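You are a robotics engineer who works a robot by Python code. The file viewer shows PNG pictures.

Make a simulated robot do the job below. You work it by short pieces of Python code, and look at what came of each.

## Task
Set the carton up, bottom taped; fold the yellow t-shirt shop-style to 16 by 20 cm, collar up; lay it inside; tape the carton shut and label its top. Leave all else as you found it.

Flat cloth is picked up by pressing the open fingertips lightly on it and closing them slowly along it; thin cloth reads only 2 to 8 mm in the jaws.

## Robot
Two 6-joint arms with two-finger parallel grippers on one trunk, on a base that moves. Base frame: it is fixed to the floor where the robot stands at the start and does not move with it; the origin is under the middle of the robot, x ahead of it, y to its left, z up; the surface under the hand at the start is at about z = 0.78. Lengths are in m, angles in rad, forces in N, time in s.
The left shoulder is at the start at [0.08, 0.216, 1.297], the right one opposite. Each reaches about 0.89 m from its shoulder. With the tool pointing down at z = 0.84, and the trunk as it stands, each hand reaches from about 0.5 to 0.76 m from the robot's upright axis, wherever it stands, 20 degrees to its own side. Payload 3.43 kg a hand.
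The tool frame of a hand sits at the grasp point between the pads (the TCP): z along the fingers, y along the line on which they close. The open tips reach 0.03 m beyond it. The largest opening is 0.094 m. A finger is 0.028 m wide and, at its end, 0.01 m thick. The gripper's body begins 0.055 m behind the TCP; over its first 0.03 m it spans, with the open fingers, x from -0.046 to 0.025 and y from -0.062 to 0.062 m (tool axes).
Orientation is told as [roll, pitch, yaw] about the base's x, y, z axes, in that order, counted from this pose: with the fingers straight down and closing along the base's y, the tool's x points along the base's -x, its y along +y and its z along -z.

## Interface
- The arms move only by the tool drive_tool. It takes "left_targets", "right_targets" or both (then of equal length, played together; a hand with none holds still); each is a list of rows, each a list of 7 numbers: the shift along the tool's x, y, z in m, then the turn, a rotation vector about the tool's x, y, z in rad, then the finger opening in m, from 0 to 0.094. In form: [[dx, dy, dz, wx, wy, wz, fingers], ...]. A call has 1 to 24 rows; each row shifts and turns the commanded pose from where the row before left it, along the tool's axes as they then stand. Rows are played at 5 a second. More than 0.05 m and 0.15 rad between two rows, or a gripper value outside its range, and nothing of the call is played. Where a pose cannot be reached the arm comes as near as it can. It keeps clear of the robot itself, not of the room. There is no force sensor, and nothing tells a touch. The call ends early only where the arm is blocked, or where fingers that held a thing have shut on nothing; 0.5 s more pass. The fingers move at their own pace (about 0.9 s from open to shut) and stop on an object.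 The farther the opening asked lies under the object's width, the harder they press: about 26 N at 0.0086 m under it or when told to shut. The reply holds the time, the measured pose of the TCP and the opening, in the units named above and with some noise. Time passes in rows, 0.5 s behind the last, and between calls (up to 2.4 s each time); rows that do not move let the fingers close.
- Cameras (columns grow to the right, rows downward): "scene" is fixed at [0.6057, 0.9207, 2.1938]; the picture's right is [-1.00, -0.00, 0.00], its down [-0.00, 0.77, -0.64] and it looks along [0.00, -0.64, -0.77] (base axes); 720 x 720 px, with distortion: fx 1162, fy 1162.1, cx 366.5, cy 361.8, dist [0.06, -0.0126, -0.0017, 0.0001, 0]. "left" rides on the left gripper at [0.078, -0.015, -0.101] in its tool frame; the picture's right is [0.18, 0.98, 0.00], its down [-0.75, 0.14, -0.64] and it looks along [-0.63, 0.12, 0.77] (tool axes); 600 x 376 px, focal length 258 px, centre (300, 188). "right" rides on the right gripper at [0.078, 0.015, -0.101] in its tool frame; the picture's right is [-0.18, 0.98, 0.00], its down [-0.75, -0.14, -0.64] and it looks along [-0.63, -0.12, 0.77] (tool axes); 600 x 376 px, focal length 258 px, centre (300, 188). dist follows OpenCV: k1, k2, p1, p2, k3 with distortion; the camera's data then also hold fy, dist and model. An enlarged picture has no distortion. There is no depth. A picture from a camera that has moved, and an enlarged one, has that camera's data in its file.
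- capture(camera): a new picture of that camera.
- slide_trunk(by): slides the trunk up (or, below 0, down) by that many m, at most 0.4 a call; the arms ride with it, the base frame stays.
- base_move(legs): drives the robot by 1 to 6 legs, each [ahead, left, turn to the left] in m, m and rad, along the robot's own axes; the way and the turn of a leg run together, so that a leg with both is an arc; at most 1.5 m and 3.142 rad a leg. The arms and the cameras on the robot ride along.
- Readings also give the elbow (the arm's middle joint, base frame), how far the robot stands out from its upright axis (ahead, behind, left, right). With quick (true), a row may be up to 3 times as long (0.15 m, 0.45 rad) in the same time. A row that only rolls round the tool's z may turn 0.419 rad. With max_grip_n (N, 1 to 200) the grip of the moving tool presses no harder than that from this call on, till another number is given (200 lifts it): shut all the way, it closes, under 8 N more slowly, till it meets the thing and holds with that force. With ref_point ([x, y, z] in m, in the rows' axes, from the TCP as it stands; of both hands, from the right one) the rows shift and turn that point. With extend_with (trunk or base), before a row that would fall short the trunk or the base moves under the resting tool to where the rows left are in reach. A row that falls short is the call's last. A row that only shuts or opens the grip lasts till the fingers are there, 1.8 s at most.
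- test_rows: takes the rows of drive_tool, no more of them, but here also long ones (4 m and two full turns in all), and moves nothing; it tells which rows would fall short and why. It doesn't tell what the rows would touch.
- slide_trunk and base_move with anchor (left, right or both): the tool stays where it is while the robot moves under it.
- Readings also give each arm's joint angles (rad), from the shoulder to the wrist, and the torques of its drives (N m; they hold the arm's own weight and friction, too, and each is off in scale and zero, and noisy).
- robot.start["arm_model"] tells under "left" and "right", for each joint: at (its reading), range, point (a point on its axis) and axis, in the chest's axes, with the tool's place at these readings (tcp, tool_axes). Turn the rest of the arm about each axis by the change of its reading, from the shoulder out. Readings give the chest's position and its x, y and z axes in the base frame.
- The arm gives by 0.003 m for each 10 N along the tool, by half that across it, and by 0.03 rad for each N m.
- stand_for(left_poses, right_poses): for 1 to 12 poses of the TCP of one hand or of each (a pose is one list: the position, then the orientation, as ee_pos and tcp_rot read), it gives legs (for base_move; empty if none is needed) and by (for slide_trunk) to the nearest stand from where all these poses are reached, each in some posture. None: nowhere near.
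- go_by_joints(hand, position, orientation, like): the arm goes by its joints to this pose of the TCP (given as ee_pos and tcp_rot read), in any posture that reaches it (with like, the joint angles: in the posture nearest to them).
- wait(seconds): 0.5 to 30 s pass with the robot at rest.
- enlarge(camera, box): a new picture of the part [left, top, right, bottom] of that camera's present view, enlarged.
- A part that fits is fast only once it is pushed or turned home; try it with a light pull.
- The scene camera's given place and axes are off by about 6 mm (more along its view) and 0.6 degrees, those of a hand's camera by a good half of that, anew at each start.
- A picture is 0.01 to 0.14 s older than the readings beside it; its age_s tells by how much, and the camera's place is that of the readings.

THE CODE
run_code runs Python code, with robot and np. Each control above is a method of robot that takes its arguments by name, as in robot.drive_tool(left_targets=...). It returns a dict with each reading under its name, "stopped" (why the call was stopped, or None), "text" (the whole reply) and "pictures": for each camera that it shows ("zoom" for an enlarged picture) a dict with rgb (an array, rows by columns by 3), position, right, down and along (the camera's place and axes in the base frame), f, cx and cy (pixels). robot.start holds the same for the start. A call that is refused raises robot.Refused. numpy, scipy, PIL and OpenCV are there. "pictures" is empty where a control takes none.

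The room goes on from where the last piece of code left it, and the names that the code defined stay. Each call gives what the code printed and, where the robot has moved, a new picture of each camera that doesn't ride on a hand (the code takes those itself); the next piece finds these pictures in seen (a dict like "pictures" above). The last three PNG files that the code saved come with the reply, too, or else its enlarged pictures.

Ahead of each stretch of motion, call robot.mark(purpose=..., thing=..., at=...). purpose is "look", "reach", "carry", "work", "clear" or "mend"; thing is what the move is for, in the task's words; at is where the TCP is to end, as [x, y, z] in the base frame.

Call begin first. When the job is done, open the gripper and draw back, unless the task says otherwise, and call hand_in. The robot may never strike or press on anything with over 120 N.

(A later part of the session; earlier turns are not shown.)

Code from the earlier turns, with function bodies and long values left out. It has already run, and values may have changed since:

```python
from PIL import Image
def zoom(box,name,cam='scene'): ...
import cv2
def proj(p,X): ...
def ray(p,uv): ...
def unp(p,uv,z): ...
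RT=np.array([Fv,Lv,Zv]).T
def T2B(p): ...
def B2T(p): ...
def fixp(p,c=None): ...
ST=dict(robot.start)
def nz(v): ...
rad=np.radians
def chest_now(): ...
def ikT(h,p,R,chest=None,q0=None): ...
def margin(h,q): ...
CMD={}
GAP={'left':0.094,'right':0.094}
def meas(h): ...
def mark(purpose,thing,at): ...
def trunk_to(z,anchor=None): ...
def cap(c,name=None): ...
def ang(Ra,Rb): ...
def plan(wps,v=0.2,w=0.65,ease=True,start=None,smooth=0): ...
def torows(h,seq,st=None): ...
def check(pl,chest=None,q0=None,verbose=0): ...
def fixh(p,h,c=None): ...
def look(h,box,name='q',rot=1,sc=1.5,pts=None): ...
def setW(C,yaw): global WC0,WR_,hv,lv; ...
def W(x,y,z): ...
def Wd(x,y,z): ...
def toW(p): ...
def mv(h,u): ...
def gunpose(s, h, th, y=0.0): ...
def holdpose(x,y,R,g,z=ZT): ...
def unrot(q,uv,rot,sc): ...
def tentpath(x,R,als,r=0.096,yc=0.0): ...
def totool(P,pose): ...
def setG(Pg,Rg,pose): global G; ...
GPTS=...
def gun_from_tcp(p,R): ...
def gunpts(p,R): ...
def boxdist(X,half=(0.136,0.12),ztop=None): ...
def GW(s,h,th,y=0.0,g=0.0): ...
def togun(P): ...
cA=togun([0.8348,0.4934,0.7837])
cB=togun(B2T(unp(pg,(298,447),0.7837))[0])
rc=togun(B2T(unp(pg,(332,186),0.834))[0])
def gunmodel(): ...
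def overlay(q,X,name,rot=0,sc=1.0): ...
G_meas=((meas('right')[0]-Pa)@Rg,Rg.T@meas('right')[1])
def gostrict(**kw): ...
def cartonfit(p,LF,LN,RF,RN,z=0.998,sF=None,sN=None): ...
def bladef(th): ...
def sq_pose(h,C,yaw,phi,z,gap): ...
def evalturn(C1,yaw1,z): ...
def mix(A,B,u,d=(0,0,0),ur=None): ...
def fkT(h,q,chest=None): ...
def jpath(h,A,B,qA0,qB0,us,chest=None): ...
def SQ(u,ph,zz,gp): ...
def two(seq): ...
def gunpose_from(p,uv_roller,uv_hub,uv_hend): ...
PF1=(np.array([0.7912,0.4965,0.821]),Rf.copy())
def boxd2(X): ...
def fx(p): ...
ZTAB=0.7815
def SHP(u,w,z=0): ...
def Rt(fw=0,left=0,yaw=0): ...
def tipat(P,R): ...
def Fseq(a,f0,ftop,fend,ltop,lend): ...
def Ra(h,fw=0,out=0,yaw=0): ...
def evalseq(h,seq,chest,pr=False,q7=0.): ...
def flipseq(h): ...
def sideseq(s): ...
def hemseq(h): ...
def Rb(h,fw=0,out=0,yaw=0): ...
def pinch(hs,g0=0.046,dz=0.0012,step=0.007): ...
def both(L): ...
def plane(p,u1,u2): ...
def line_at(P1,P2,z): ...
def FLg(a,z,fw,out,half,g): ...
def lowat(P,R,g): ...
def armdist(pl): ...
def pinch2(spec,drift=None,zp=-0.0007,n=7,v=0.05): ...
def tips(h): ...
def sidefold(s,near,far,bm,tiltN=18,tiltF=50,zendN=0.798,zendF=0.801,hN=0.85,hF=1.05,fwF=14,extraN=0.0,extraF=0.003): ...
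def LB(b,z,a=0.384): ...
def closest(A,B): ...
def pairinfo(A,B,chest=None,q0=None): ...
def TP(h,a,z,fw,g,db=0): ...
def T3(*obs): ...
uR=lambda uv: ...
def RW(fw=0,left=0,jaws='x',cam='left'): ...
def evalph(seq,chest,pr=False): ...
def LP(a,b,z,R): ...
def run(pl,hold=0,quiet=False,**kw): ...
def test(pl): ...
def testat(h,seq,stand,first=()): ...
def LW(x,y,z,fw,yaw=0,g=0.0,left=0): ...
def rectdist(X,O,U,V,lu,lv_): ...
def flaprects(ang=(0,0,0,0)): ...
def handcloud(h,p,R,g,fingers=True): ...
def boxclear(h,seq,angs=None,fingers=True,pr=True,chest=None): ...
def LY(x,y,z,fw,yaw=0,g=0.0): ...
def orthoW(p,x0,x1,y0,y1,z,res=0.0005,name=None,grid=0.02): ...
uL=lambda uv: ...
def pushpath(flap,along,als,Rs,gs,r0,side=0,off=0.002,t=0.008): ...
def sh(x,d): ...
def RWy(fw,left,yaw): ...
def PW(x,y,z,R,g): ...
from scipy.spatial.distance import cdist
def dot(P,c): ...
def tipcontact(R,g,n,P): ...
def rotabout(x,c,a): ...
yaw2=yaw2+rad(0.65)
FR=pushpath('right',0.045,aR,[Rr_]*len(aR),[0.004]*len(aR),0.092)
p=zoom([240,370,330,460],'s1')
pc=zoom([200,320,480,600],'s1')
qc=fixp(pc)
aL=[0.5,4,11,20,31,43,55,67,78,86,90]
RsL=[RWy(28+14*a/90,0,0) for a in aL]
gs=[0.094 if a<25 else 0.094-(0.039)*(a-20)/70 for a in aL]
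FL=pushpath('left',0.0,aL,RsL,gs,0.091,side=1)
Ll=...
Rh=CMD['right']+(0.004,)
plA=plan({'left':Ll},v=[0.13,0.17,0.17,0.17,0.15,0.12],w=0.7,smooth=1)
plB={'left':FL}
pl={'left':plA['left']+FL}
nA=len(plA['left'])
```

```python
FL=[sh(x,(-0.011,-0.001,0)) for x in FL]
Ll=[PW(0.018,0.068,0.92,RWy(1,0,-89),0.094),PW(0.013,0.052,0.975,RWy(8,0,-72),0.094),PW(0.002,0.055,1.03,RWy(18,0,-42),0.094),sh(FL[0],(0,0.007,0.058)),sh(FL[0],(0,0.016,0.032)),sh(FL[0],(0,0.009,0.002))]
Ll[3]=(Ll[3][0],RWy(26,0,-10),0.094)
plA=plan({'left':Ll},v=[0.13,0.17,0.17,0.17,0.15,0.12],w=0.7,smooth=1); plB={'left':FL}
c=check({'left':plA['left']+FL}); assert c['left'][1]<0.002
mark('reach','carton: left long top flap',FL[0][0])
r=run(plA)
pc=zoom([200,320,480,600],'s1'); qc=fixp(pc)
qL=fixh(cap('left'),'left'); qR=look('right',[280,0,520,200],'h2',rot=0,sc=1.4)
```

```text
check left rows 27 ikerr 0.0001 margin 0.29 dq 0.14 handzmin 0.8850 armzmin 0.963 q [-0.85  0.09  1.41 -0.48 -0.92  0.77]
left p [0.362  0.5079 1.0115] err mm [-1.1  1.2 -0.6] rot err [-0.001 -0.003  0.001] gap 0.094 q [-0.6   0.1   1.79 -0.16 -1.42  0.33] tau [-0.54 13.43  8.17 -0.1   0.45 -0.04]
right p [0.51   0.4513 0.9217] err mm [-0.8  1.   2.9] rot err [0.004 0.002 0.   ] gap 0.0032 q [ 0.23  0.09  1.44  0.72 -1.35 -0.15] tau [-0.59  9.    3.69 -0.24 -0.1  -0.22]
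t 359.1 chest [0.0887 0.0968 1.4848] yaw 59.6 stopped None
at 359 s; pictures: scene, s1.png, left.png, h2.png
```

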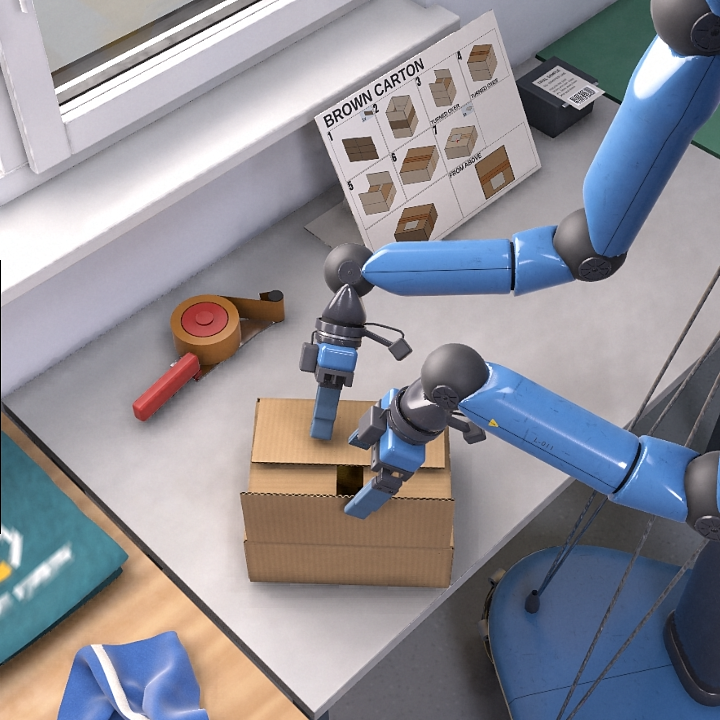

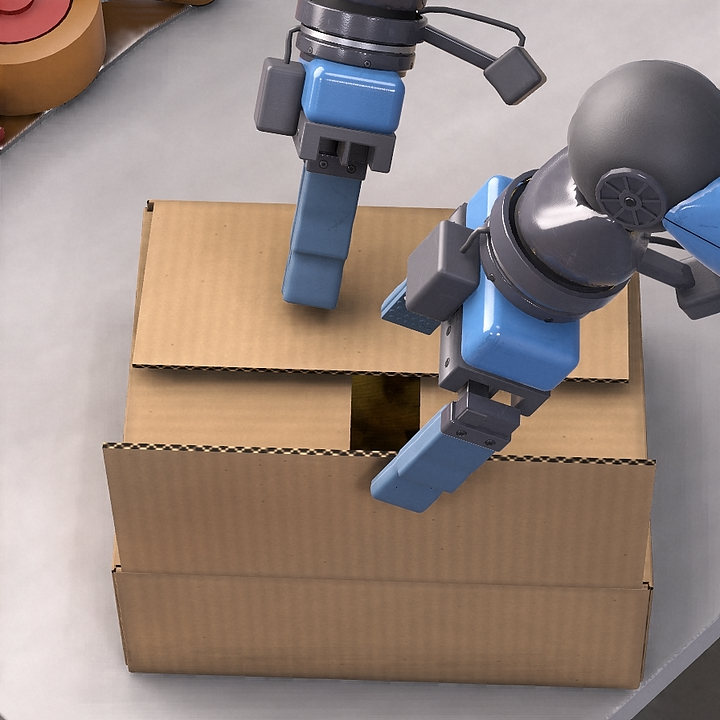

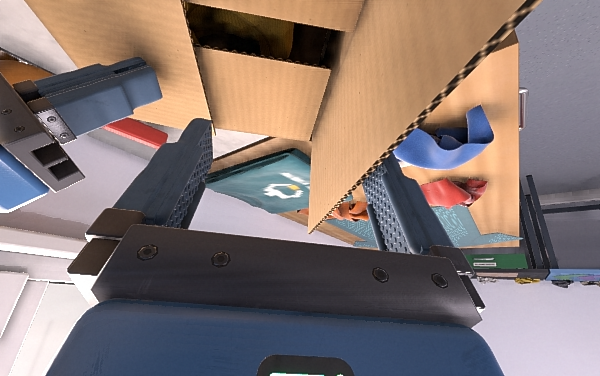

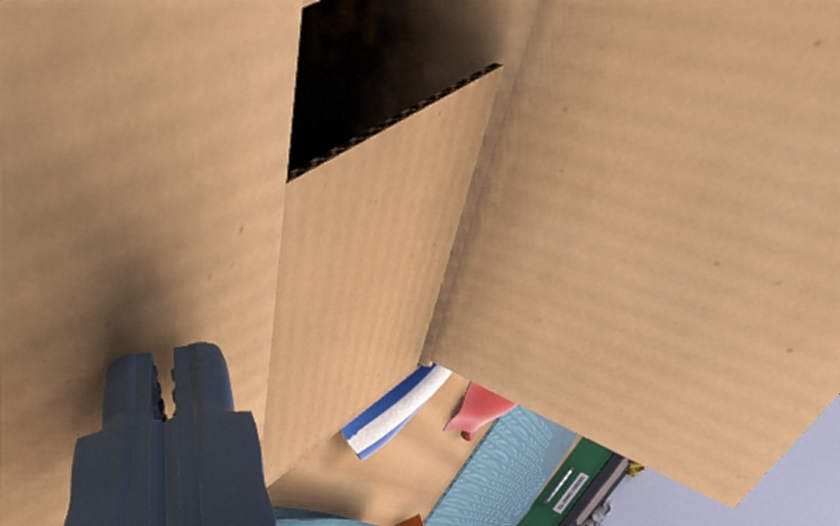

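```python
mark('work','carton: fold the left long top flap and hold the top shut',FL[-1][0])
r=run(plB)
pc=zoom([200,320,480,600],'s1'); qc=fixp(pc)
pg=zoom([125,275,295,445],'s2'); qg=fixp(pg)
qL=fixh(cap('left'),'left')
```

```text
left p [0.4173 0.4454 0.9192] err mm [-0.   0.1  2.5] rot err [ 0.001 -0.001 -0.005] gap 0.0542 q [-0.84  0.09  1.42 -0.48 -0.92  0.75] tau [ 0.23 11.56  5.74 -0.24  0.17  0.11]
right p [0.5105 0.4503 0.9196] err mm [-0.3  0.1  0.8] rot err [ 0.001  0.002 -0.   ] gap 0.0038 q [ 0.23  0.09  1.43  0.71 -1.35 -0.15] tau [-0.62 11.4   4.81  0.32 -0.03 -0.2 ]
t 362.0 chest [0.0885 0.096  1.4848] yaw 59.6 stopped None
at 362 s; pictures: scene, s1.png, s2.png, left.png
```

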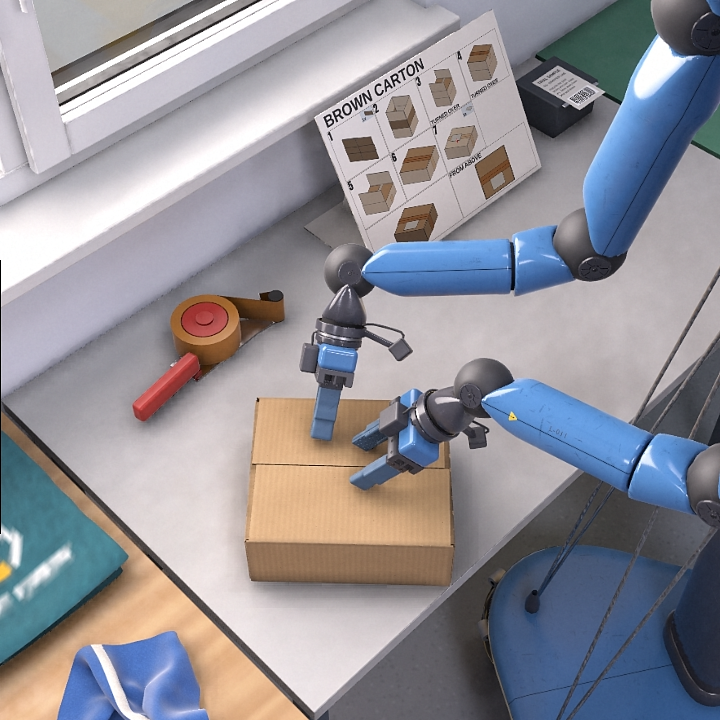

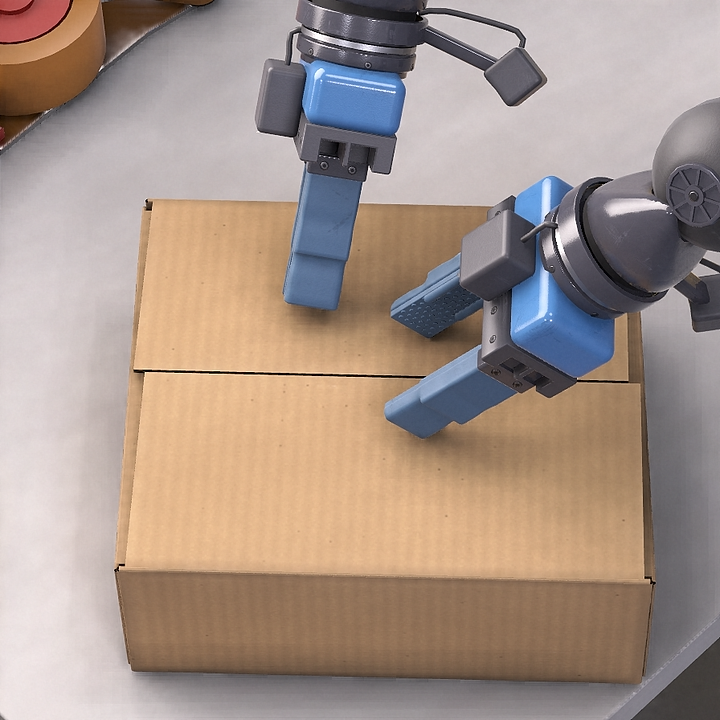

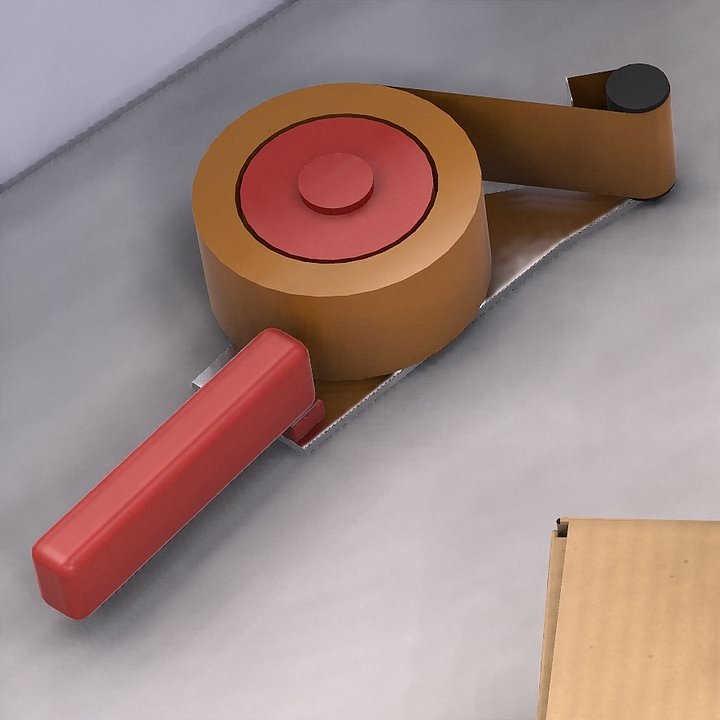

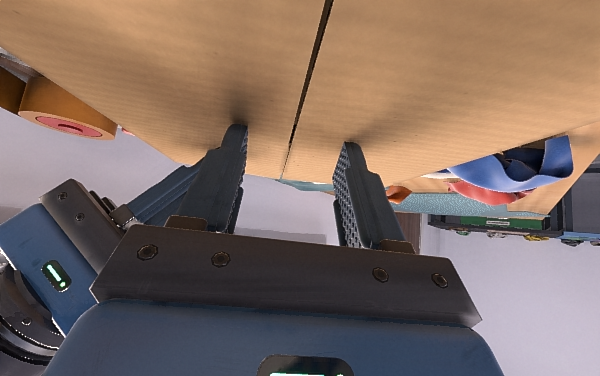

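```python
pg=qg; Rg_,tg_=gunpose_from(qg,(637,88),(335,180),(55,561))
PF2=(Rg_@PF1[0]+tg_,Rg_@PF1[1]); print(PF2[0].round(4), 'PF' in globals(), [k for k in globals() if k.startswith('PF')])
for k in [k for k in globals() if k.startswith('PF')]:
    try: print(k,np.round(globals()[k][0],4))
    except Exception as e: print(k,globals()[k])
for uv,z in [((130,670),ZTAB),((641,688),ZTAB),((117,567),0.888),((653,581),0.888),((146,201),0.888),((140,372),0.888),((630,382),0.888)]:
    print(uv,toW(B2T(unp(qc,uv,z))[0]).round(4))
ch130=(*chest_now()[0][:2],1.30,rad(59.6))
hov=(PF2[0]+[0,0,0.065]-0.012*PF2[1][:,2]*[1,1,0],PF2[1],0.05)
A=CMD['right']+(0.004,); B=(hov[0]+[0,0,0.185],hov[1],0.05)
Rr=[(A[0]+Wd(0.003,-0.012,0.035),A[1],0.004),mix(A,B,0.3,(0.01,-0.03,0.05),0.25),mix(A,B,0.7,(0.01,-0.03,0.03),0.7),B]
plA=plan({'right':Rr},v=0.22,w=0.72,smooth=1); Lh=CMD['left']+(0.055,)
c=check(plA,verbose=3); print(armdist({'left':[Lh]*len(plA['right']),'right':plA['right']})); r=test(plA)
q0=c['right'][0]
c=check({'right':[hov,PF2+(0.05,)]},chest=ch130,q0={'right':q0},verbose=1)
```

```text
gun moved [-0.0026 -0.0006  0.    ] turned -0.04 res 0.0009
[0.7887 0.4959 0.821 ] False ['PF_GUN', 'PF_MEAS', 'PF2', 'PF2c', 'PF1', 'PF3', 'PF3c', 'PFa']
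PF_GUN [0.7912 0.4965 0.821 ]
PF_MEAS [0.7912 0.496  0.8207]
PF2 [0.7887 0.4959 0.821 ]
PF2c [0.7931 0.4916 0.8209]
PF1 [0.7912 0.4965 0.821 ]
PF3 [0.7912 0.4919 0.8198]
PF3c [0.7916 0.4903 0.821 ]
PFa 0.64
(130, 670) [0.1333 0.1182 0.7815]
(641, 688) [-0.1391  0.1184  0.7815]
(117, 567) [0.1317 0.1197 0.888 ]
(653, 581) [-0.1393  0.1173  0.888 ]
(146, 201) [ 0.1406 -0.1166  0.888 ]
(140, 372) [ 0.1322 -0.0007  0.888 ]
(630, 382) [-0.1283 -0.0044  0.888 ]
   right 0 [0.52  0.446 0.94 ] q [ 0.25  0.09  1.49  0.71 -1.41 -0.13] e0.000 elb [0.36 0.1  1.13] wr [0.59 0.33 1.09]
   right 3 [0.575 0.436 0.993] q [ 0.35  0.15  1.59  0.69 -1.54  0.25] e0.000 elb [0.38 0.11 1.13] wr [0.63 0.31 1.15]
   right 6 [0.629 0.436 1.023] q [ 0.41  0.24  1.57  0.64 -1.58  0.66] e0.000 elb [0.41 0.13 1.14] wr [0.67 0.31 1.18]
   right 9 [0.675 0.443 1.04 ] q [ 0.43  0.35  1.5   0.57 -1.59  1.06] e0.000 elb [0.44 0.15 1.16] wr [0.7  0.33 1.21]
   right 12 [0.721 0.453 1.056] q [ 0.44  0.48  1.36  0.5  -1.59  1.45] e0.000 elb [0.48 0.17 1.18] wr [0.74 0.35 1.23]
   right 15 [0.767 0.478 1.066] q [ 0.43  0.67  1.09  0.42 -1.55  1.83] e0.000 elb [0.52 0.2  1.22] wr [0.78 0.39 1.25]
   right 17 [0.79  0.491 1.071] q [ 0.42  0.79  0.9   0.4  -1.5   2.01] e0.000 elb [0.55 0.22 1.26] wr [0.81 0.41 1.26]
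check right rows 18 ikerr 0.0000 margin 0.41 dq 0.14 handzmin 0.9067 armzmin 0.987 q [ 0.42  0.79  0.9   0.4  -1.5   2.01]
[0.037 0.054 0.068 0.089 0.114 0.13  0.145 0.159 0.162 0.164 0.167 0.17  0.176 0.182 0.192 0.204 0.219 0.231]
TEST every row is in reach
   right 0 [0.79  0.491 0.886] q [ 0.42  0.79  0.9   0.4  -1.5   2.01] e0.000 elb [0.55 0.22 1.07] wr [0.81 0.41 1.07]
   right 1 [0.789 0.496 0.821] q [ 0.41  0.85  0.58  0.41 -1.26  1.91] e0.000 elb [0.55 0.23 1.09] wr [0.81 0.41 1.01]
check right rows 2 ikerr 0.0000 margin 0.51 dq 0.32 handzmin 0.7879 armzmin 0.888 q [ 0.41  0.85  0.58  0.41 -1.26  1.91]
at 362 s; pictures: scene
```

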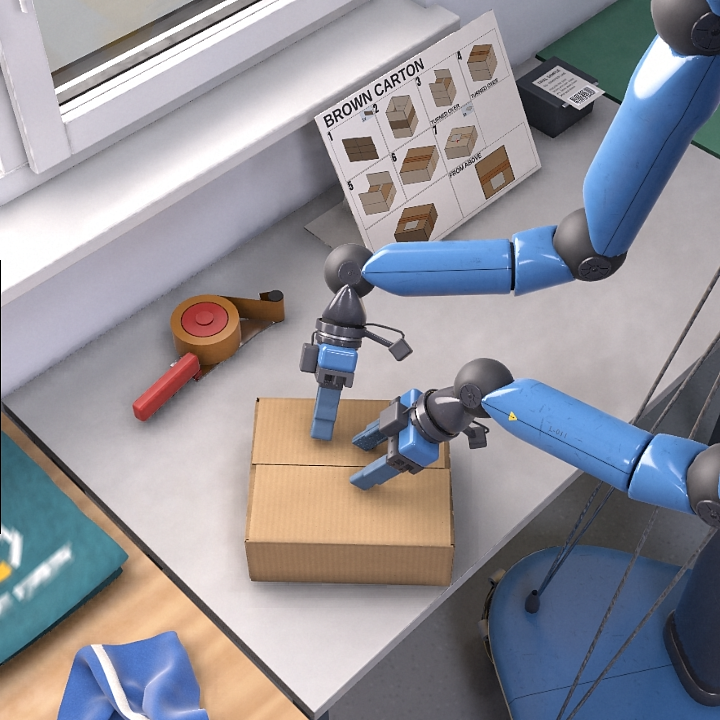

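```python
ZT=0.889; LH=0.137; G=G_meas
RUN3=[(-0.05,0.03,88),(-0.024,-0.044,90),(-0.006,-0.044,90),(0.006,0.007,87),(0.08,0.007,76),(0.15,0.007,64),(0.21,0.007,50),(0.268,0.007,36),(0.280,-0.01,28),(0.280,-0.065,28),(0.282,-0.055,55)]
for zc in(1.26,1.30,1.33):
    dz=np.array([0,0,1.4848-zc])
    seq=[mix(A,B,0.5,(0,0,0.05)),B]+[(GW(*x)[0]+dz,GW(*x)[1],0.0) for x in RUN3]
    r=robot.test_rows(right_targets=torows('right',seq)); print(zc,r['text'][:330])
seq=[GW(*x) for x in RUN3]
c=check({'right':seq},chest=ch130,q0={'right':c['right'][0]},verbose=1)
```

```text
1.26 every row is in reach
1.3 every row is in reach
1.33 every row is in reach
   right 0 [0.598 0.608 1.112] q [ 0.25  0.76  0.82  2.01 -1.57  1.53] e0.000 elb [0.51 0.25 1.06] wr [0.73 0.48 1.03]
   right 1 [0.584 0.595 1.037] q [ 0.25  0.73  0.63  2.   -1.65  1.37] e0.000 elb [0.5  0.25 1.05] wr [0.71 0.46 0.95]
   right 2 [0.571 0.582 1.037] q [ 0.25  0.63  0.81  2.01 -1.61  1.44] e0.000 elb [0.48 0.23 1.03] wr [0.7  0.45 0.95]
   right 3 [0.556 0.567 1.09 ] q [ 0.24  0.53  1.14  2.01 -1.53  1.61] e0.000 elb [0.47 0.21 1.01] wr [0.69 0.44 1.  ]
   right 4 [0.476 0.488 1.09 ] q [ 0.24  0.25  1.59  2.   -1.54  1.58] e0.000 elb [0.4  0.14 0.96] wr [0.62 0.37 1.01]
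   right 5 [0.398 0.411 1.083] q [ 0.24 -0.01  1.91  2.   -1.6   1.45] e0.000 elb [0.34 0.08 0.94] wr [0.56 0.31 1.01]
   right 6 [0.324 0.338 1.064] q [ 0.23 -0.25  2.12  1.97 -1.71  1.19] e0.000 elb [0.28 0.02 0.94] wr [0.49 0.25 1.  ]
   right 7 [0.256 0.271 1.036] q [ 0.21 -0.49  2.25  1.89 -1.82  0.84] e0.000 elb [ 0.22 -0.05  0.96] wr [0.44 0.19 0.98]
   right 8 [0.235 0.25  0.998] q [ 0.21 -0.57  2.2   1.8  -1.89  0.58] e0.000 elb [ 0.21 -0.06  0.97] wr [0.42 0.17 0.96]
   right 9 [0.235 0.25  0.943] q [ 0.21 -0.54  2.02  1.75 -1.92  0.42] e0.000 elb [ 0.21 -0.06  0.97] wr [0.42 0.17 0.9 ]
   right 10 [0.284 0.298 1.01 ] q [ 0.22 -0.44  2.07  1.94 -1.75  1.05] e0.000 elb [ 0.23 -0.03  0.96] wr [0.45 0.2  0.94]
check right rows 11 ikerr 0.0000 margin 0.09 dq 1.59 handzmin 0.8561 armzmin 0.858 q [ 0.22 -0.44  2.07  1.94 -1.75  1.05]
at 362 s; pictures: scene
```

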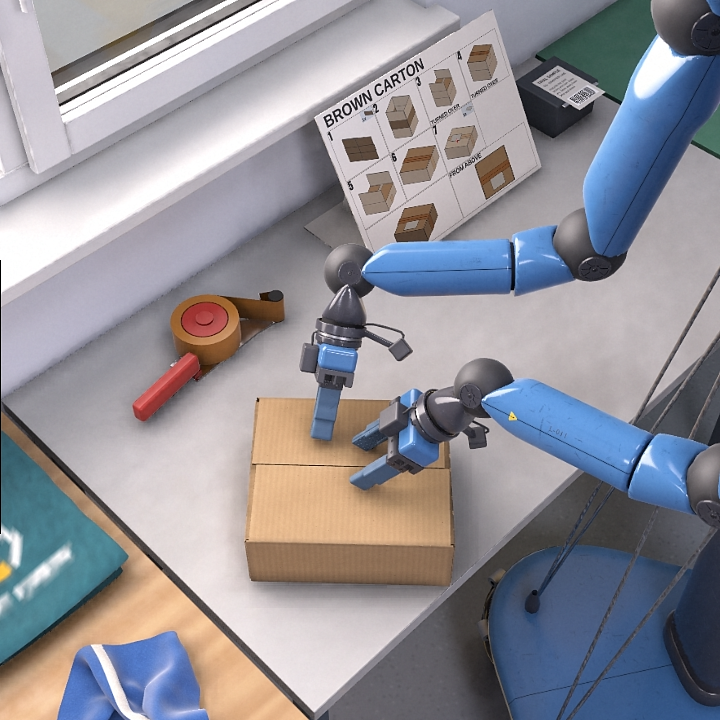

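```python
ps=zoom([440,260,720,720],'s1'); qs=fixp(ps); print(ps['rgb'].shape)
print(robot.start['arm_model'].keys() if isinstance(robot.start['arm_model'],dict) else None, ST['stands out'])
im=ps['rgb'].copy(); c0,Rc0=chest_now()
for z in np.arange(0.3,1.21,0.1):
    u=proj(qs,T2B([c0[0],c0[1],z]))[0]; cv2.circle(im,(int(u[0]),int(u[1])),3,(255,0,0),-1); cv2.putText(im,'%.1f'%z,(int(u[0])-30,int(u[1])),0,0.4,(255,255,0),1)
Image.fromarray(cv2.resize(im,None,fx=1.3,fy=1.3)).save('s1.png')
```

```text
(720, 720, 3)
dict_keys(['left', 'right']) [0.54, 0.38, 0.35, 0.38]
at 362 s; pictures: s1.png
```

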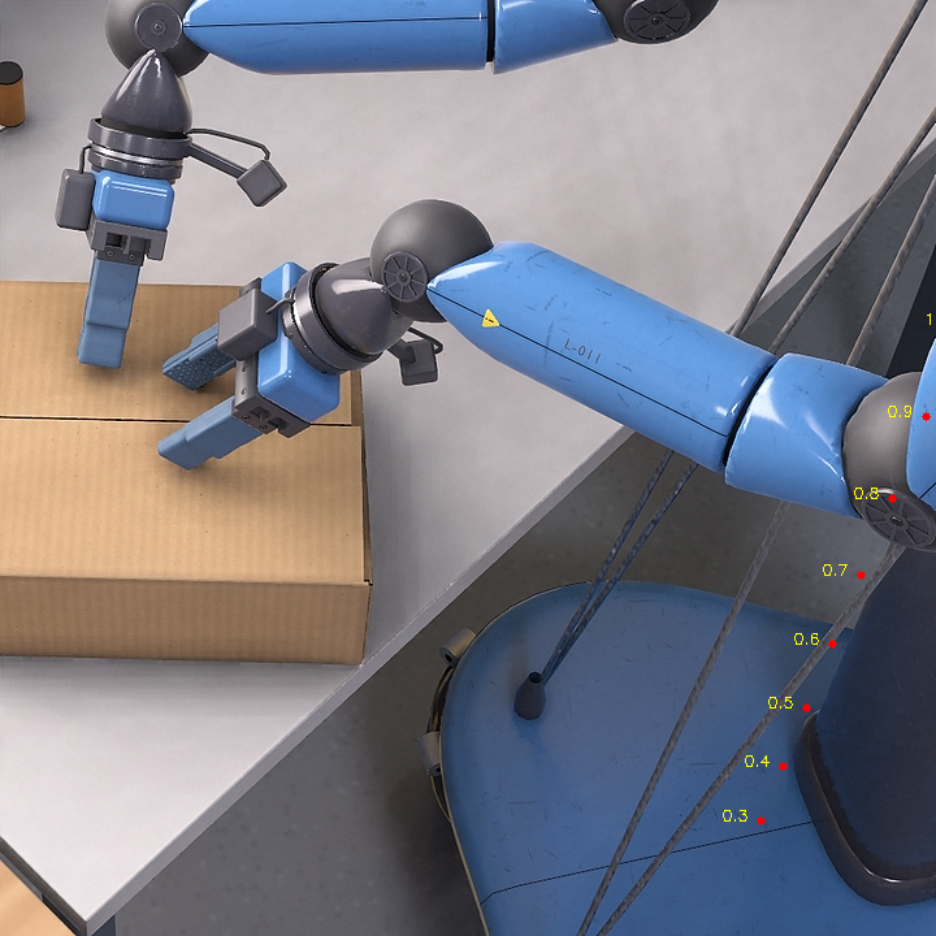

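```python
def linepl(uv1,uv2):
    o=Rc0.T@(B2T(qs['position'])-c0*[1,1,0]); d=[Rc0.T@(RT.T@ray(qs,np.array(u)/1.3)[0]) for u in(uv1,uv2)]; n=nz(np.cross(*d)); return n,n@o
def cable(Rl,Ll):
    n1,d1=linepl(*Rl); n2,d2=linepl(*Ll); n2=n2*[1,-1,1]
    return np.array([np.r_[np.linalg.solve([n1[:2],n2[:2]],[d1-n1[2]*z,d2-n2[2]*z]),z] for z in(0.3,0.6,0.8,0.9,1.0,1.2)])
K1=cable(((545,672),(922,0)),((600,936),(900,545))); K2=cable(((548,672),(936,112)),((580,936),(936,180)))
print(K1.round(3)); print(K2.round(3))
hend=np.array([[-0.293,0.033+dy,dz] for dy in(-0.016,0.016) for dz in(-0.013,0.015)])
print(np.round(GPTS[-9:-5],3))
for x in RUN3[-4:]:
    P,Rg=gunpose(*x); print(x,((hend@Rg.T+P-c0*[1,1,0])@Rc0).round(3).tolist())
```

```text
[[ 0.211 -0.099  0.3  ]
 [ 0.147 -0.104  0.6  ]
 [ 0.105 -0.107  0.8  ]
 [ 0.084 -0.109  0.9  ]
 [ 0.063 -0.111  1.   ]
 [ 0.021 -0.114  1.2  ]]
[[ 0.218 -0.101  0.3  ]
 [ 0.168 -0.071  0.6  ]
 [ 0.134 -0.052  0.8  ]
 [ 0.117 -0.042  0.9  ]
 [ 0.1   -0.032  1.   ]
 [ 0.066 -0.012  1.2  ]]
[[-0.048  0.056  0.025]
 [-0.19   0.    -0.028]
 [-0.19   0.07  -0.028]
 [-0.1   -0.002 -0.028]]
(0.268, 0.007, 36) [[0.155, -0.008, 1.082], [0.148, -0.035, 1.082], [0.173, -0.013, 1.108], [0.166, -0.04, 1.108]]
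(0.28, -0.01, 28) [[0.12, 0.001, 1.031], [0.113, -0.026, 1.031], [0.135, -0.003, 1.06], [0.128, -0.03, 1.06]]
(0.28, -0.065, 28) [[0.12, 0.001, 0.976], [0.113, -0.026, 0.976], [0.135, -0.003, 1.005], [0.128, -0.03, 1.005]]
(0.282, -0.055, 55) [[0.212, -0.024, 1.084], [0.205, -0.051, 1.084], [0.237, -0.03, 1.102], [0.23, -0.057, 1.102]]
at 362 s; pictures: none, as the robot has not moved
```

```python
N=len(plA['right']); Lh=CMD['left']+(0.055,)
us=np.clip((np.arange(N)-2)/9,0,1); us=us*us*(3-2*us)
pl={'right':plA['right'],'left':[sh(Lh,(0.03*u,0,-0.001*min(1,4*u))) for u in us]}
c=check(pl); print(armdist(pl)); assert max(x[1] for x in c.values())<0.002
mark('reach','tape gun',PF2[0])
r=run(pl)
pc=zoom([200,320,480,600],'s1'); qc=fixp(pc)
```

```text
check right rows 18 ikerr 0.0000 margin 0.41 dq 0.14 handzmin 0.9067 armzmin 0.987 q [ 0.42  0.79  0.9   0.4  -1.5   2.01]
check left rows 18 ikerr 0.0001 margin 1.02 dq 0.02 handzmin 0.8840 armzmin 0.962 q [-0.8   0.17  1.31 -0.47 -0.88  0.73]
[0.037 0.054 0.068 0.089 0.113 0.127 0.139 0.153 0.167 0.17  0.173 0.176 0.179 0.184 0.192 0.202 0.215 0.226]
left p [0.438  0.4661 0.9178] err mm [-0.6 -0.3  2.1] rot err [-0.     0.    -0.006] gap 0.0538 q [-0.8   0.16  1.33 -0.46 -0.88  0.72] tau [ 0.15 13.71  5.51 -0.23  0.33  0.15]
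right p [0.7894 0.4916 1.0718] err mm [-0.2  0.7  0.8] rot err [ 0.    -0.002  0.002] gap 0.05 q [ 0.42  0.79  0.9   0.39 -1.51  2.01] tau [-0.84 20.42  5.19  0.06  0.08 -0.05]
t 366.0 chest [0.0887 0.0965 1.4848] yaw 59.6 stopped None
at 366 s; pictures: scene, s1.png
```

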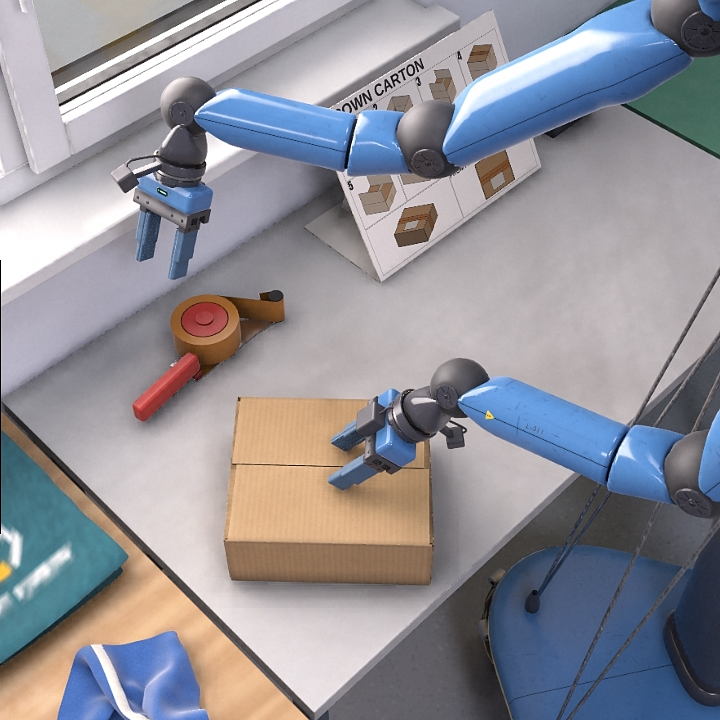

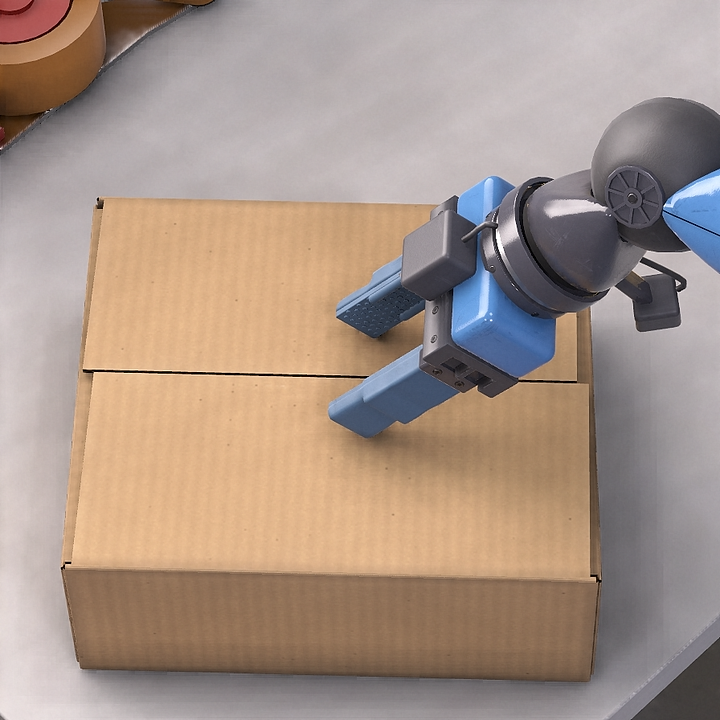

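```python
Lcmd=CMD['left']
r=trunk_to(1.30,anchor='left')
print('left cmd before',Lcmd[0].round(4))
pc=zoom([110,240,480,610],'s1'); qc=fixp(pc)
qR=look('right',[120,0,480,240],'h2',rot=0,sc=1.4)
print(toW(tips('left')).round(4))
```

```text
left p [0.438  0.4662 0.9181] err mm [0. 0. 0.] rot err [0. 0. 0.] gap 0.0538 q [-0.8   0.21  1.86 -0.35 -1.41  0.48] tau [-0.04 14.36  5.36 -0.25  0.28  0.06]
right p [0.7888 0.4913 0.8873] err mm [0. 0. 0.] rot err [0. 0. 0.] gap 0.05 q [ 0.42  0.78  0.91  0.39 -1.51  2.01] tau [-0.86 21.09  5.15  0.15 -0.02 -0.1 ]
t 369.1 chest [0.0887 0.0964 1.3003] yaw 59.6 stopped None
left cmd before [0.4387 0.4665 0.9157]
[ 0.0197 -0.0008  0.8958]
at 369 s; pictures: scene, s1.png, h2.png
```

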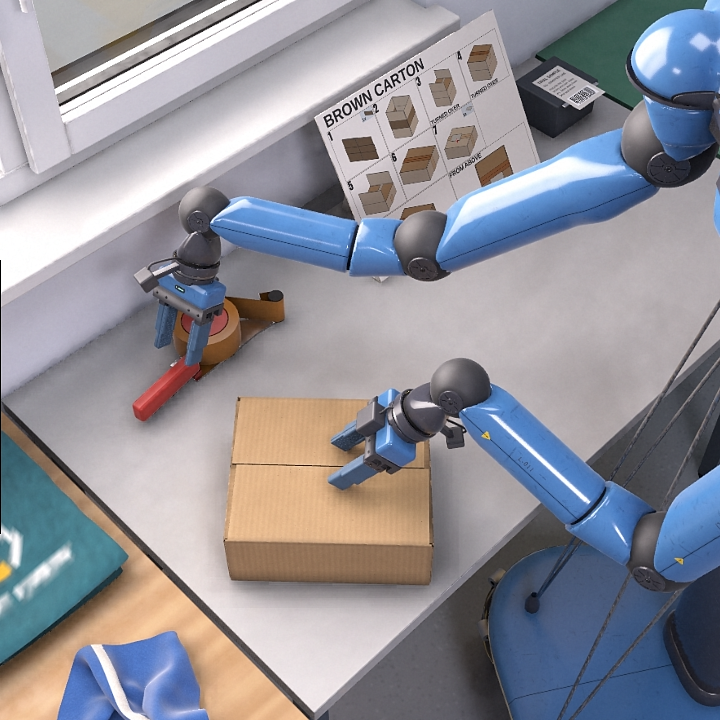

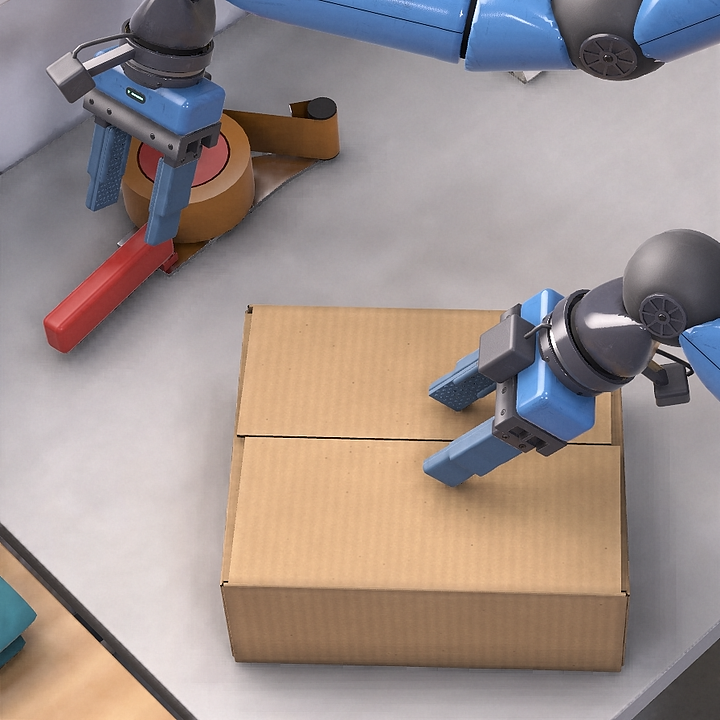

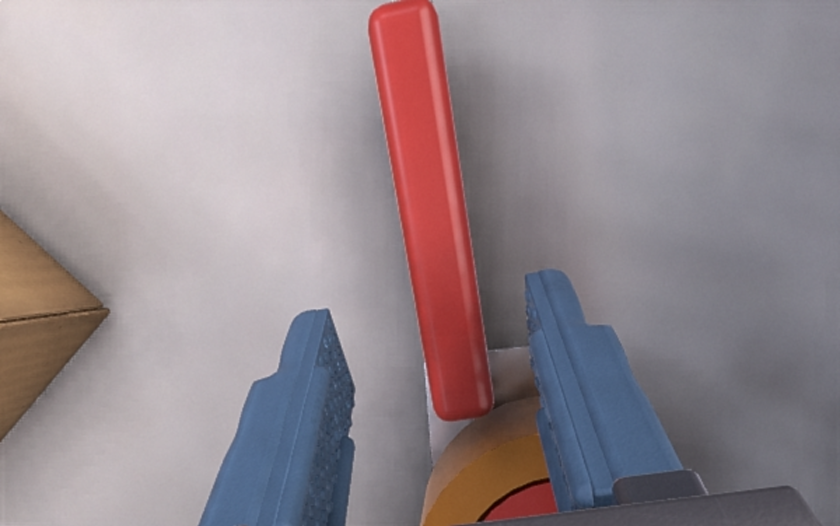

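```python
CMD['left']=Lcmd
pl=plan({'right':[(PF2[0]+[0,0,0.02],PF2[1],0.05),PF2+(0.05,)]},v=[0.12,0.07]); c=check(pl); assert c['right'][1]<0.002
pl['right'].append(PF2+(0.0,))
mark('reach','tape gun',PF2[0])
r=run(pl)
pg2=zoom([125,275,295,445],'s2'); qg2=fixp(pg2)
qR=fixh(cap('right'),'right')
print(np.round(meas('right')[0]-PF2[0],4))
```

```text
check right rows 5 ikerr 0.0000 margin 0.53 dq 0.10 handzmin 0.7879 armzmin 0.887 q [ 0.41  0.85  0.58  0.41 -1.26  1.91]
left p [0.438  0.4662 0.918 ] err mm [-0.7 -0.3  2.3] rot err [ 0.    -0.002 -0.004] gap 0.0538 q [-0.8   0.21  1.85 -0.35 -1.41  0.48] tau [-0.17 13.25  5.61 -0.21  0.19  0.14]
right p [0.7892 0.4959 0.8212] err mm [ 0.5 -0.   0.2] rot err [-0.001 -0.     0.001] gap 0.0263 q [ 0.41  0.85  0.57  0.41 -1.26  1.91] tau [-1.43 21.14  4.2  -0.14  0.02 -0.2 ]
t 371.6 chest [0.0883 0.0962 1.3006] yaw 59.6 stopped None
[ 0.0005 -0.      0.0002]
at 372 s; pictures: scene, s2.png, right.png
```

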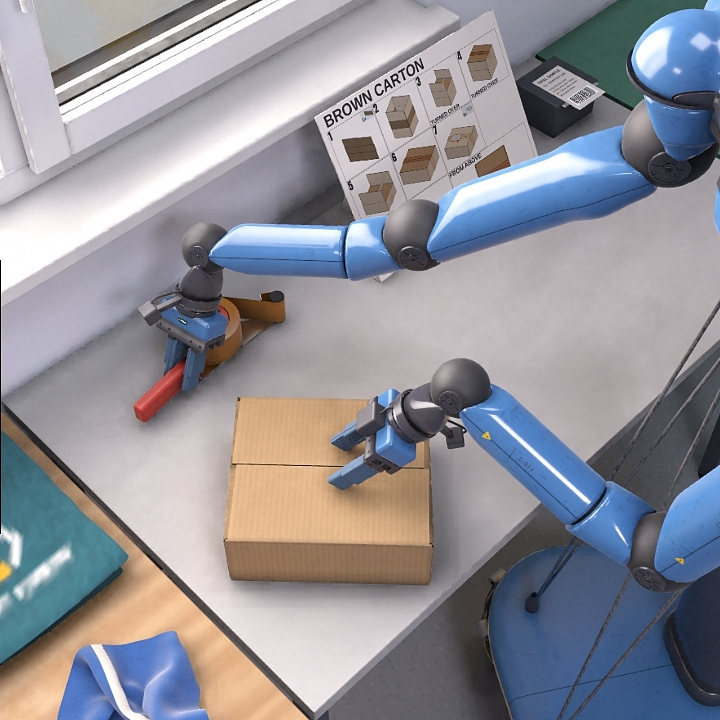

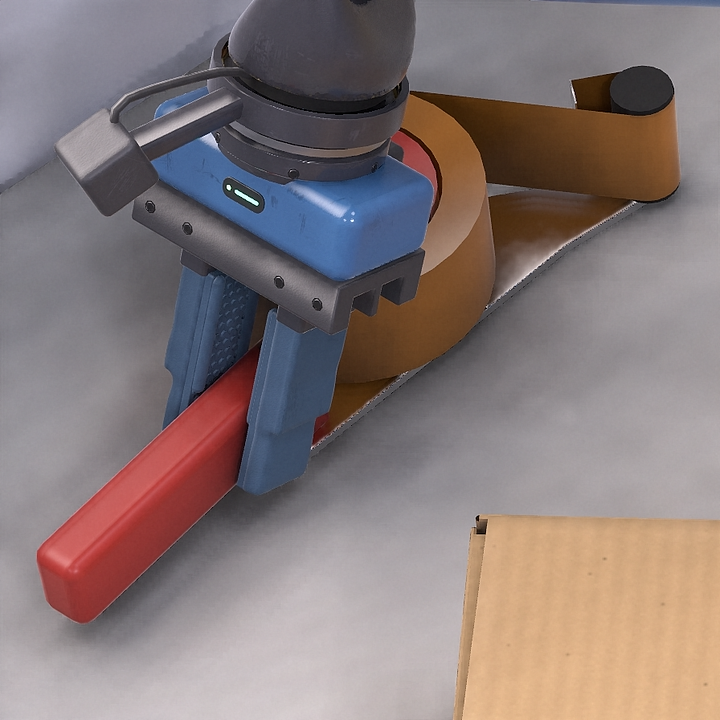

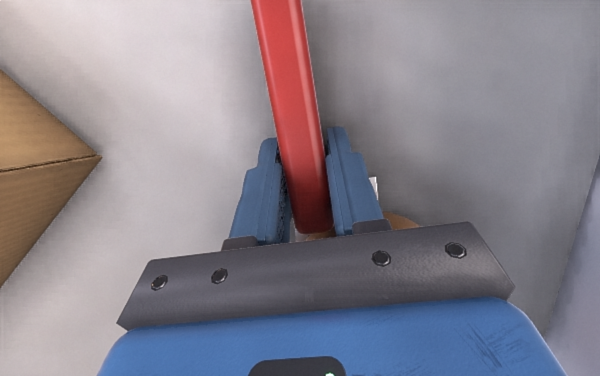

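```python
P,Rg=gun_from_tcp(*meas('right')); print('model roller',P.round(4),'seen',B2T(unp(qg2,(641,91),0.835))[0].round(4))
print('handle end seen',(Rg.T@(B2T(unp(qg2,(59,564),0.8245))[0]-P)).round(4))
pc=zoom([210,370,450,610],'s1'); qc=fixp(pc); im=pc['rgb'].copy()
Image.fromarray(cv2.resize(im,None,fx=1.5,fy=1.5,interpolation=cv2.INTER_CUBIC)).save('s1.png')
print(rc,cA,cB)
```

```text
model roller [0.7936 0.3009 0.8098] seen [0.7939 0.3024 0.835 ]
handle end seen [-0.2932  0.0303  0.0156]
[-0.1056  0.0583  0.024 ] [-0.1802  0.0714 -0.0263] [-0.1804  0.017  -0.0263]
at 372 s; pictures: s1.png
```

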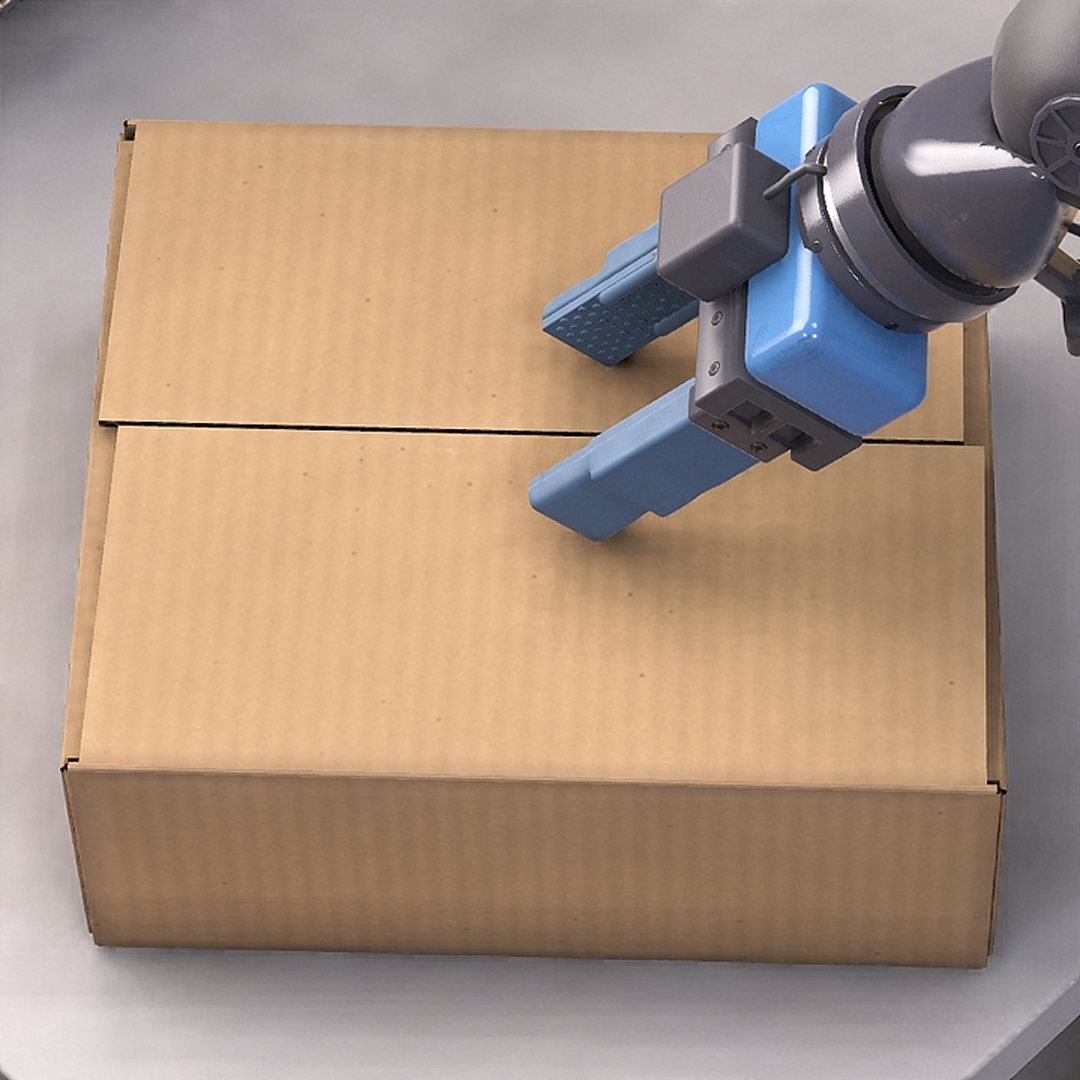

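```python
def U(uv,z,q=None,sc=1.5): return toW(B2T(unp(qc if q is None else q,((uv[0]+0.5)/sc-0.5,(uv[1]+0.5)/sc-0.5),z))[0])
pts={'seam far':((108,424),0.888),'seam mid':((560,434),0.888),'seam near':((972,443),0.888),'far R':((118,139),0.883),'far L':((62,768),0.883),'near L':((1005,793),0.883),'near R':((989,340),0.883),'foot far':((95,945),ZTAB),'foot near':((987,968),ZTAB),'hinge L':((80,765),0.888),'hinge L2':((985,787),0.888),'hinge R':((135,120),0.888),'hinge R2':((715,133),0.888)}
M_={k:U(*v) for k,v in pts.items()}
for k,v in M_.items(): print(k,v.round(4))
print(toW(np.array([[x,y,0.03] for x in(-0.014,0.014) for y in(-0.03,0.03)])@meas('left')[1].T+meas('left')[0]).round(4))
```

```text
seam far [ 0.1604 -0.0004  0.888 ]
seam mid [ 0.0227 -0.0021  0.888 ]
seam near [-0.1024 -0.0036  0.888 ]
far R [ 0.1705 -0.1145  0.883 ]
far L [0.1608 0.118  0.883 ]
near L [-0.1128  0.1157  0.883 ]
near R [-0.1076 -0.0461  0.883 ]
foot far [0.1602 0.1184 0.7815]
foot near [-0.1118  0.1157  0.7815]
hinge L [0.1549 0.1198 0.888 ]
hinge L2 [-0.1068  0.1169  0.888 ]
hinge R [ 0.1651 -0.1185  0.888 ]
hinge R2 [-0.0199 -0.1204  0.888 ]
[[ 0.03   -0.0308  0.9052]
 [ 0.0303  0.0292  0.9051]
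 [ 0.0093 -0.0308  0.8864]
 [ 0.0095  0.0292  0.8863]]
at 372 s; pictures: none, as the robot has not moved
```

```python
setW(W(0.0283,-0.002,0),yaw2+rad(0.68)); yaw2+=rad(0.68); ZT=0.888; LH=0.1374
G=(G_meas[0]+np.array([0.0012,0,0]),G_meas[1])
GFULL=np.vstack([GPTS,[[x,y,z] for x in np.linspace(-0.295,-0.165,6) for y in(0.018,0.047) for z in(-0.014,0.016)]])
def gunfull(p,R): P,Rg=gun_from_tcp(p,R); return GFULL@Rg.T+P
def gunclear(seq,L=None,pr=True):
    q=np.array(ST['right_joint angles'])
    for k,(p,R,g) in enumerate(seq):
        X=gunfull(p,R); q,e,J=ikT('right',p,R,None,q); H=handcloud('right',p,R,0.026)
        Lp=(L[k] if isinstance(L,list) else L) if L is not None else CMD['left']+(GAP['left'],)
        ql,el,Jl=ikT('left',Lp[0],Lp[1]); A_=np.array([Jl[2]+(Jl[4]-Jl[2])*t for t in np.linspace(0,1,12)]); HL=handcloud('left',*Lp); XA=np.vstack([X,H])
        c0,Rc0=chest_now(); Xr=(XA-c0*[1,1,0])@Rc0; cab=min(np.linalg.norm(np.cross(Xr*[1,s,1]-K[0],nz(K[-1]-K[0])),axis=1).min() for K in(K1,K2) for s in(1,-1))
        if pr: print(k,'roller',toW(gun_from_tcp(p,R)[0]).round(3),'zmin %.3f box %.3f Lhand %.3f Larm %.3f stay %.3f amax %.2f elbz %.2f e%.3f m%.2f'%(min(X[:,2].min(),H[:,2].min()),boxdist(XA,(LH,0.12),ZT),cdist(XA,HL).min(),cdist(XA,A_).min()-0.048,cab,XA[:,0].max(),J[2][2],e,margin('right',q)))
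A=PF2+(0.0,); B=GW(-0.04,-0.036,90)
print(B[0].round(3),np.degrees(ang(A[1],B[1])))
Rr=[(A[0]+[0,0,0.03],A[1],0.0),mix(A,B,0.25,(-0.005,0,0.045),0.16),mix(A,B,0.58,(0,0,0.05),0.52),mix(A,B,0.9,(0.0,0,0.028),0.88),B,GW(-0.02,-0.044,90)]
plA=plan({'right':Rr},v=[0.12,0.2,0.2,0.2,0.14,0.09],w=0.62,smooth=1); c=check(plA); r=test(plA); gunclear(plA['right'])
```

```text
[0.616 0.627 1.043] 95.07523033498083
check right rows 17 ikerr 0.0196 margin 0.10 dq 0.38 handzmin 0.8033 armzmin 0.903 q [ 0.25  0.97  0.14  1.97 -1.76  1.15]
TEST right hand would fall short: row 15 (row 15: the arm is stretched; short by 0.011 m and 0.122 rad; the last pose is in reach with the trunk moved by -0.15 m; with extend_with the robot looks for a place from which the rows are in reach)
0 roller [ 0.104 -0.364  0.825] zmin 0.796 box 0.093 Lhand 0.248 Larm 0.376 stay 0.565 amax 0.88 elbz 1.08 e0.000 m0.64
1 roller [ 0.103 -0.356  0.843] zmin 0.815 box 0.091 Lhand 0.242 Larm 0.365 stay 0.563 amax 0.88 elbz 1.07 e0.000 m0.60
2 roller [ 0.105 -0.337  0.854] zmin 0.824 box 0.087 Lhand 0.234 Larm 0.350 stay 0.557 amax 0.86 elbz 1.06 e0.000 m0.52
3 roller [ 0.107 -0.314  0.862] zmin 0.832 box 0.071 Lhand 0.225 Larm 0.336 stay 0.550 amax 0.84 elbz 1.06 e0.000 m0.47
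4 roller [ 0.112 -0.294  0.862] zmin 0.832 box 0.066 Lhand 0.220 Larm 0.328 stay 0.547 amax 0.83 elbz 1.05 e0.000 m0.46
5 roller [ 0.119 -0.274  0.859] zmin 0.829 box 0.064 Lhand 0.213 Larm 0.322 stay 0.545 amax 0.82 elbz 1.05 e0.000 m0.46
6 roller [ 0.125 -0.252  0.857] zmin 0.828 box 0.049 Lhand 0.206 Larm 0.316 stay 0.545 amax 0.82 elbz 1.05 e0.000 m0.47
7 roller [ 0.133 -0.228  0.857] zmin 0.828 box 0.037 Lhand 0.195 Larm 0.310 stay 0.545 amax 0.82 elbz 1.05 e0.000 m0.47
8 roller [ 0.14  -0.201  0.856] zmin 0.828 box 0.032 Lhand 0.186 Larm 0.305 stay 0.546 amax 0.81 elbz 1.06 e0.000 m0.48
9 roller [ 0.147 -0.173  0.854] zmin 0.828 box 0.019 Lhand 0.179 Larm 0.300 stay 0.545 amax 0.81 elbz 1.06 e0.000 m0.49
10 roller [ 0.153 -0.142  0.853] zmin 0.829 box 0.007 Lhand 0.170 Larm 0.295 stay 0.545 amax 0.80 elbz 1.06 e0.000 m0.48
11 roller [ 0.159 -0.11   0.854] zmin 0.832 box 0.013 Lhand 0.165 Larm 0.290 stay 0.547 amax 0.79 elbz 1.07 e0.000 m0.47
12 roller [ 0.165 -0.077  0.856] zmin 0.837 box 0.014 Lhand 0.163 Larm 0.286 stay 0.551 amax 0.79 elbz 1.09 e0.000 m0.44
13 roller [ 0.171 -0.044  0.856] zmin 0.840 box 0.021 Lhand 0.165 Larm 0.283 stay 0.556 amax 0.78 elbz 1.13 e0.001 m0.18
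14 roller [ 0.173 -0.013  0.853] zmin 0.840 box 0.024 Lhand 0.166 Larm 0.280 stay 0.557 amax 0.77 elbz 1.09 e0.019 m0.10
15 roller [ 0.167 -0.001  0.848] zmin 0.836 box 0.017 Lhand 0.157 Larm 0.272 stay 0.550 amax 0.76 elbz 1.09 e0.020 m0.10
16 roller [ 0.157 -0.     0.844] zmin 0.832 box 0.008 Lhand 0.147 Larm 0.263 stay 0.540 amax 0.75 elbz 1.08 e0.014 m0.10
at 372 s; pictures: scene
```

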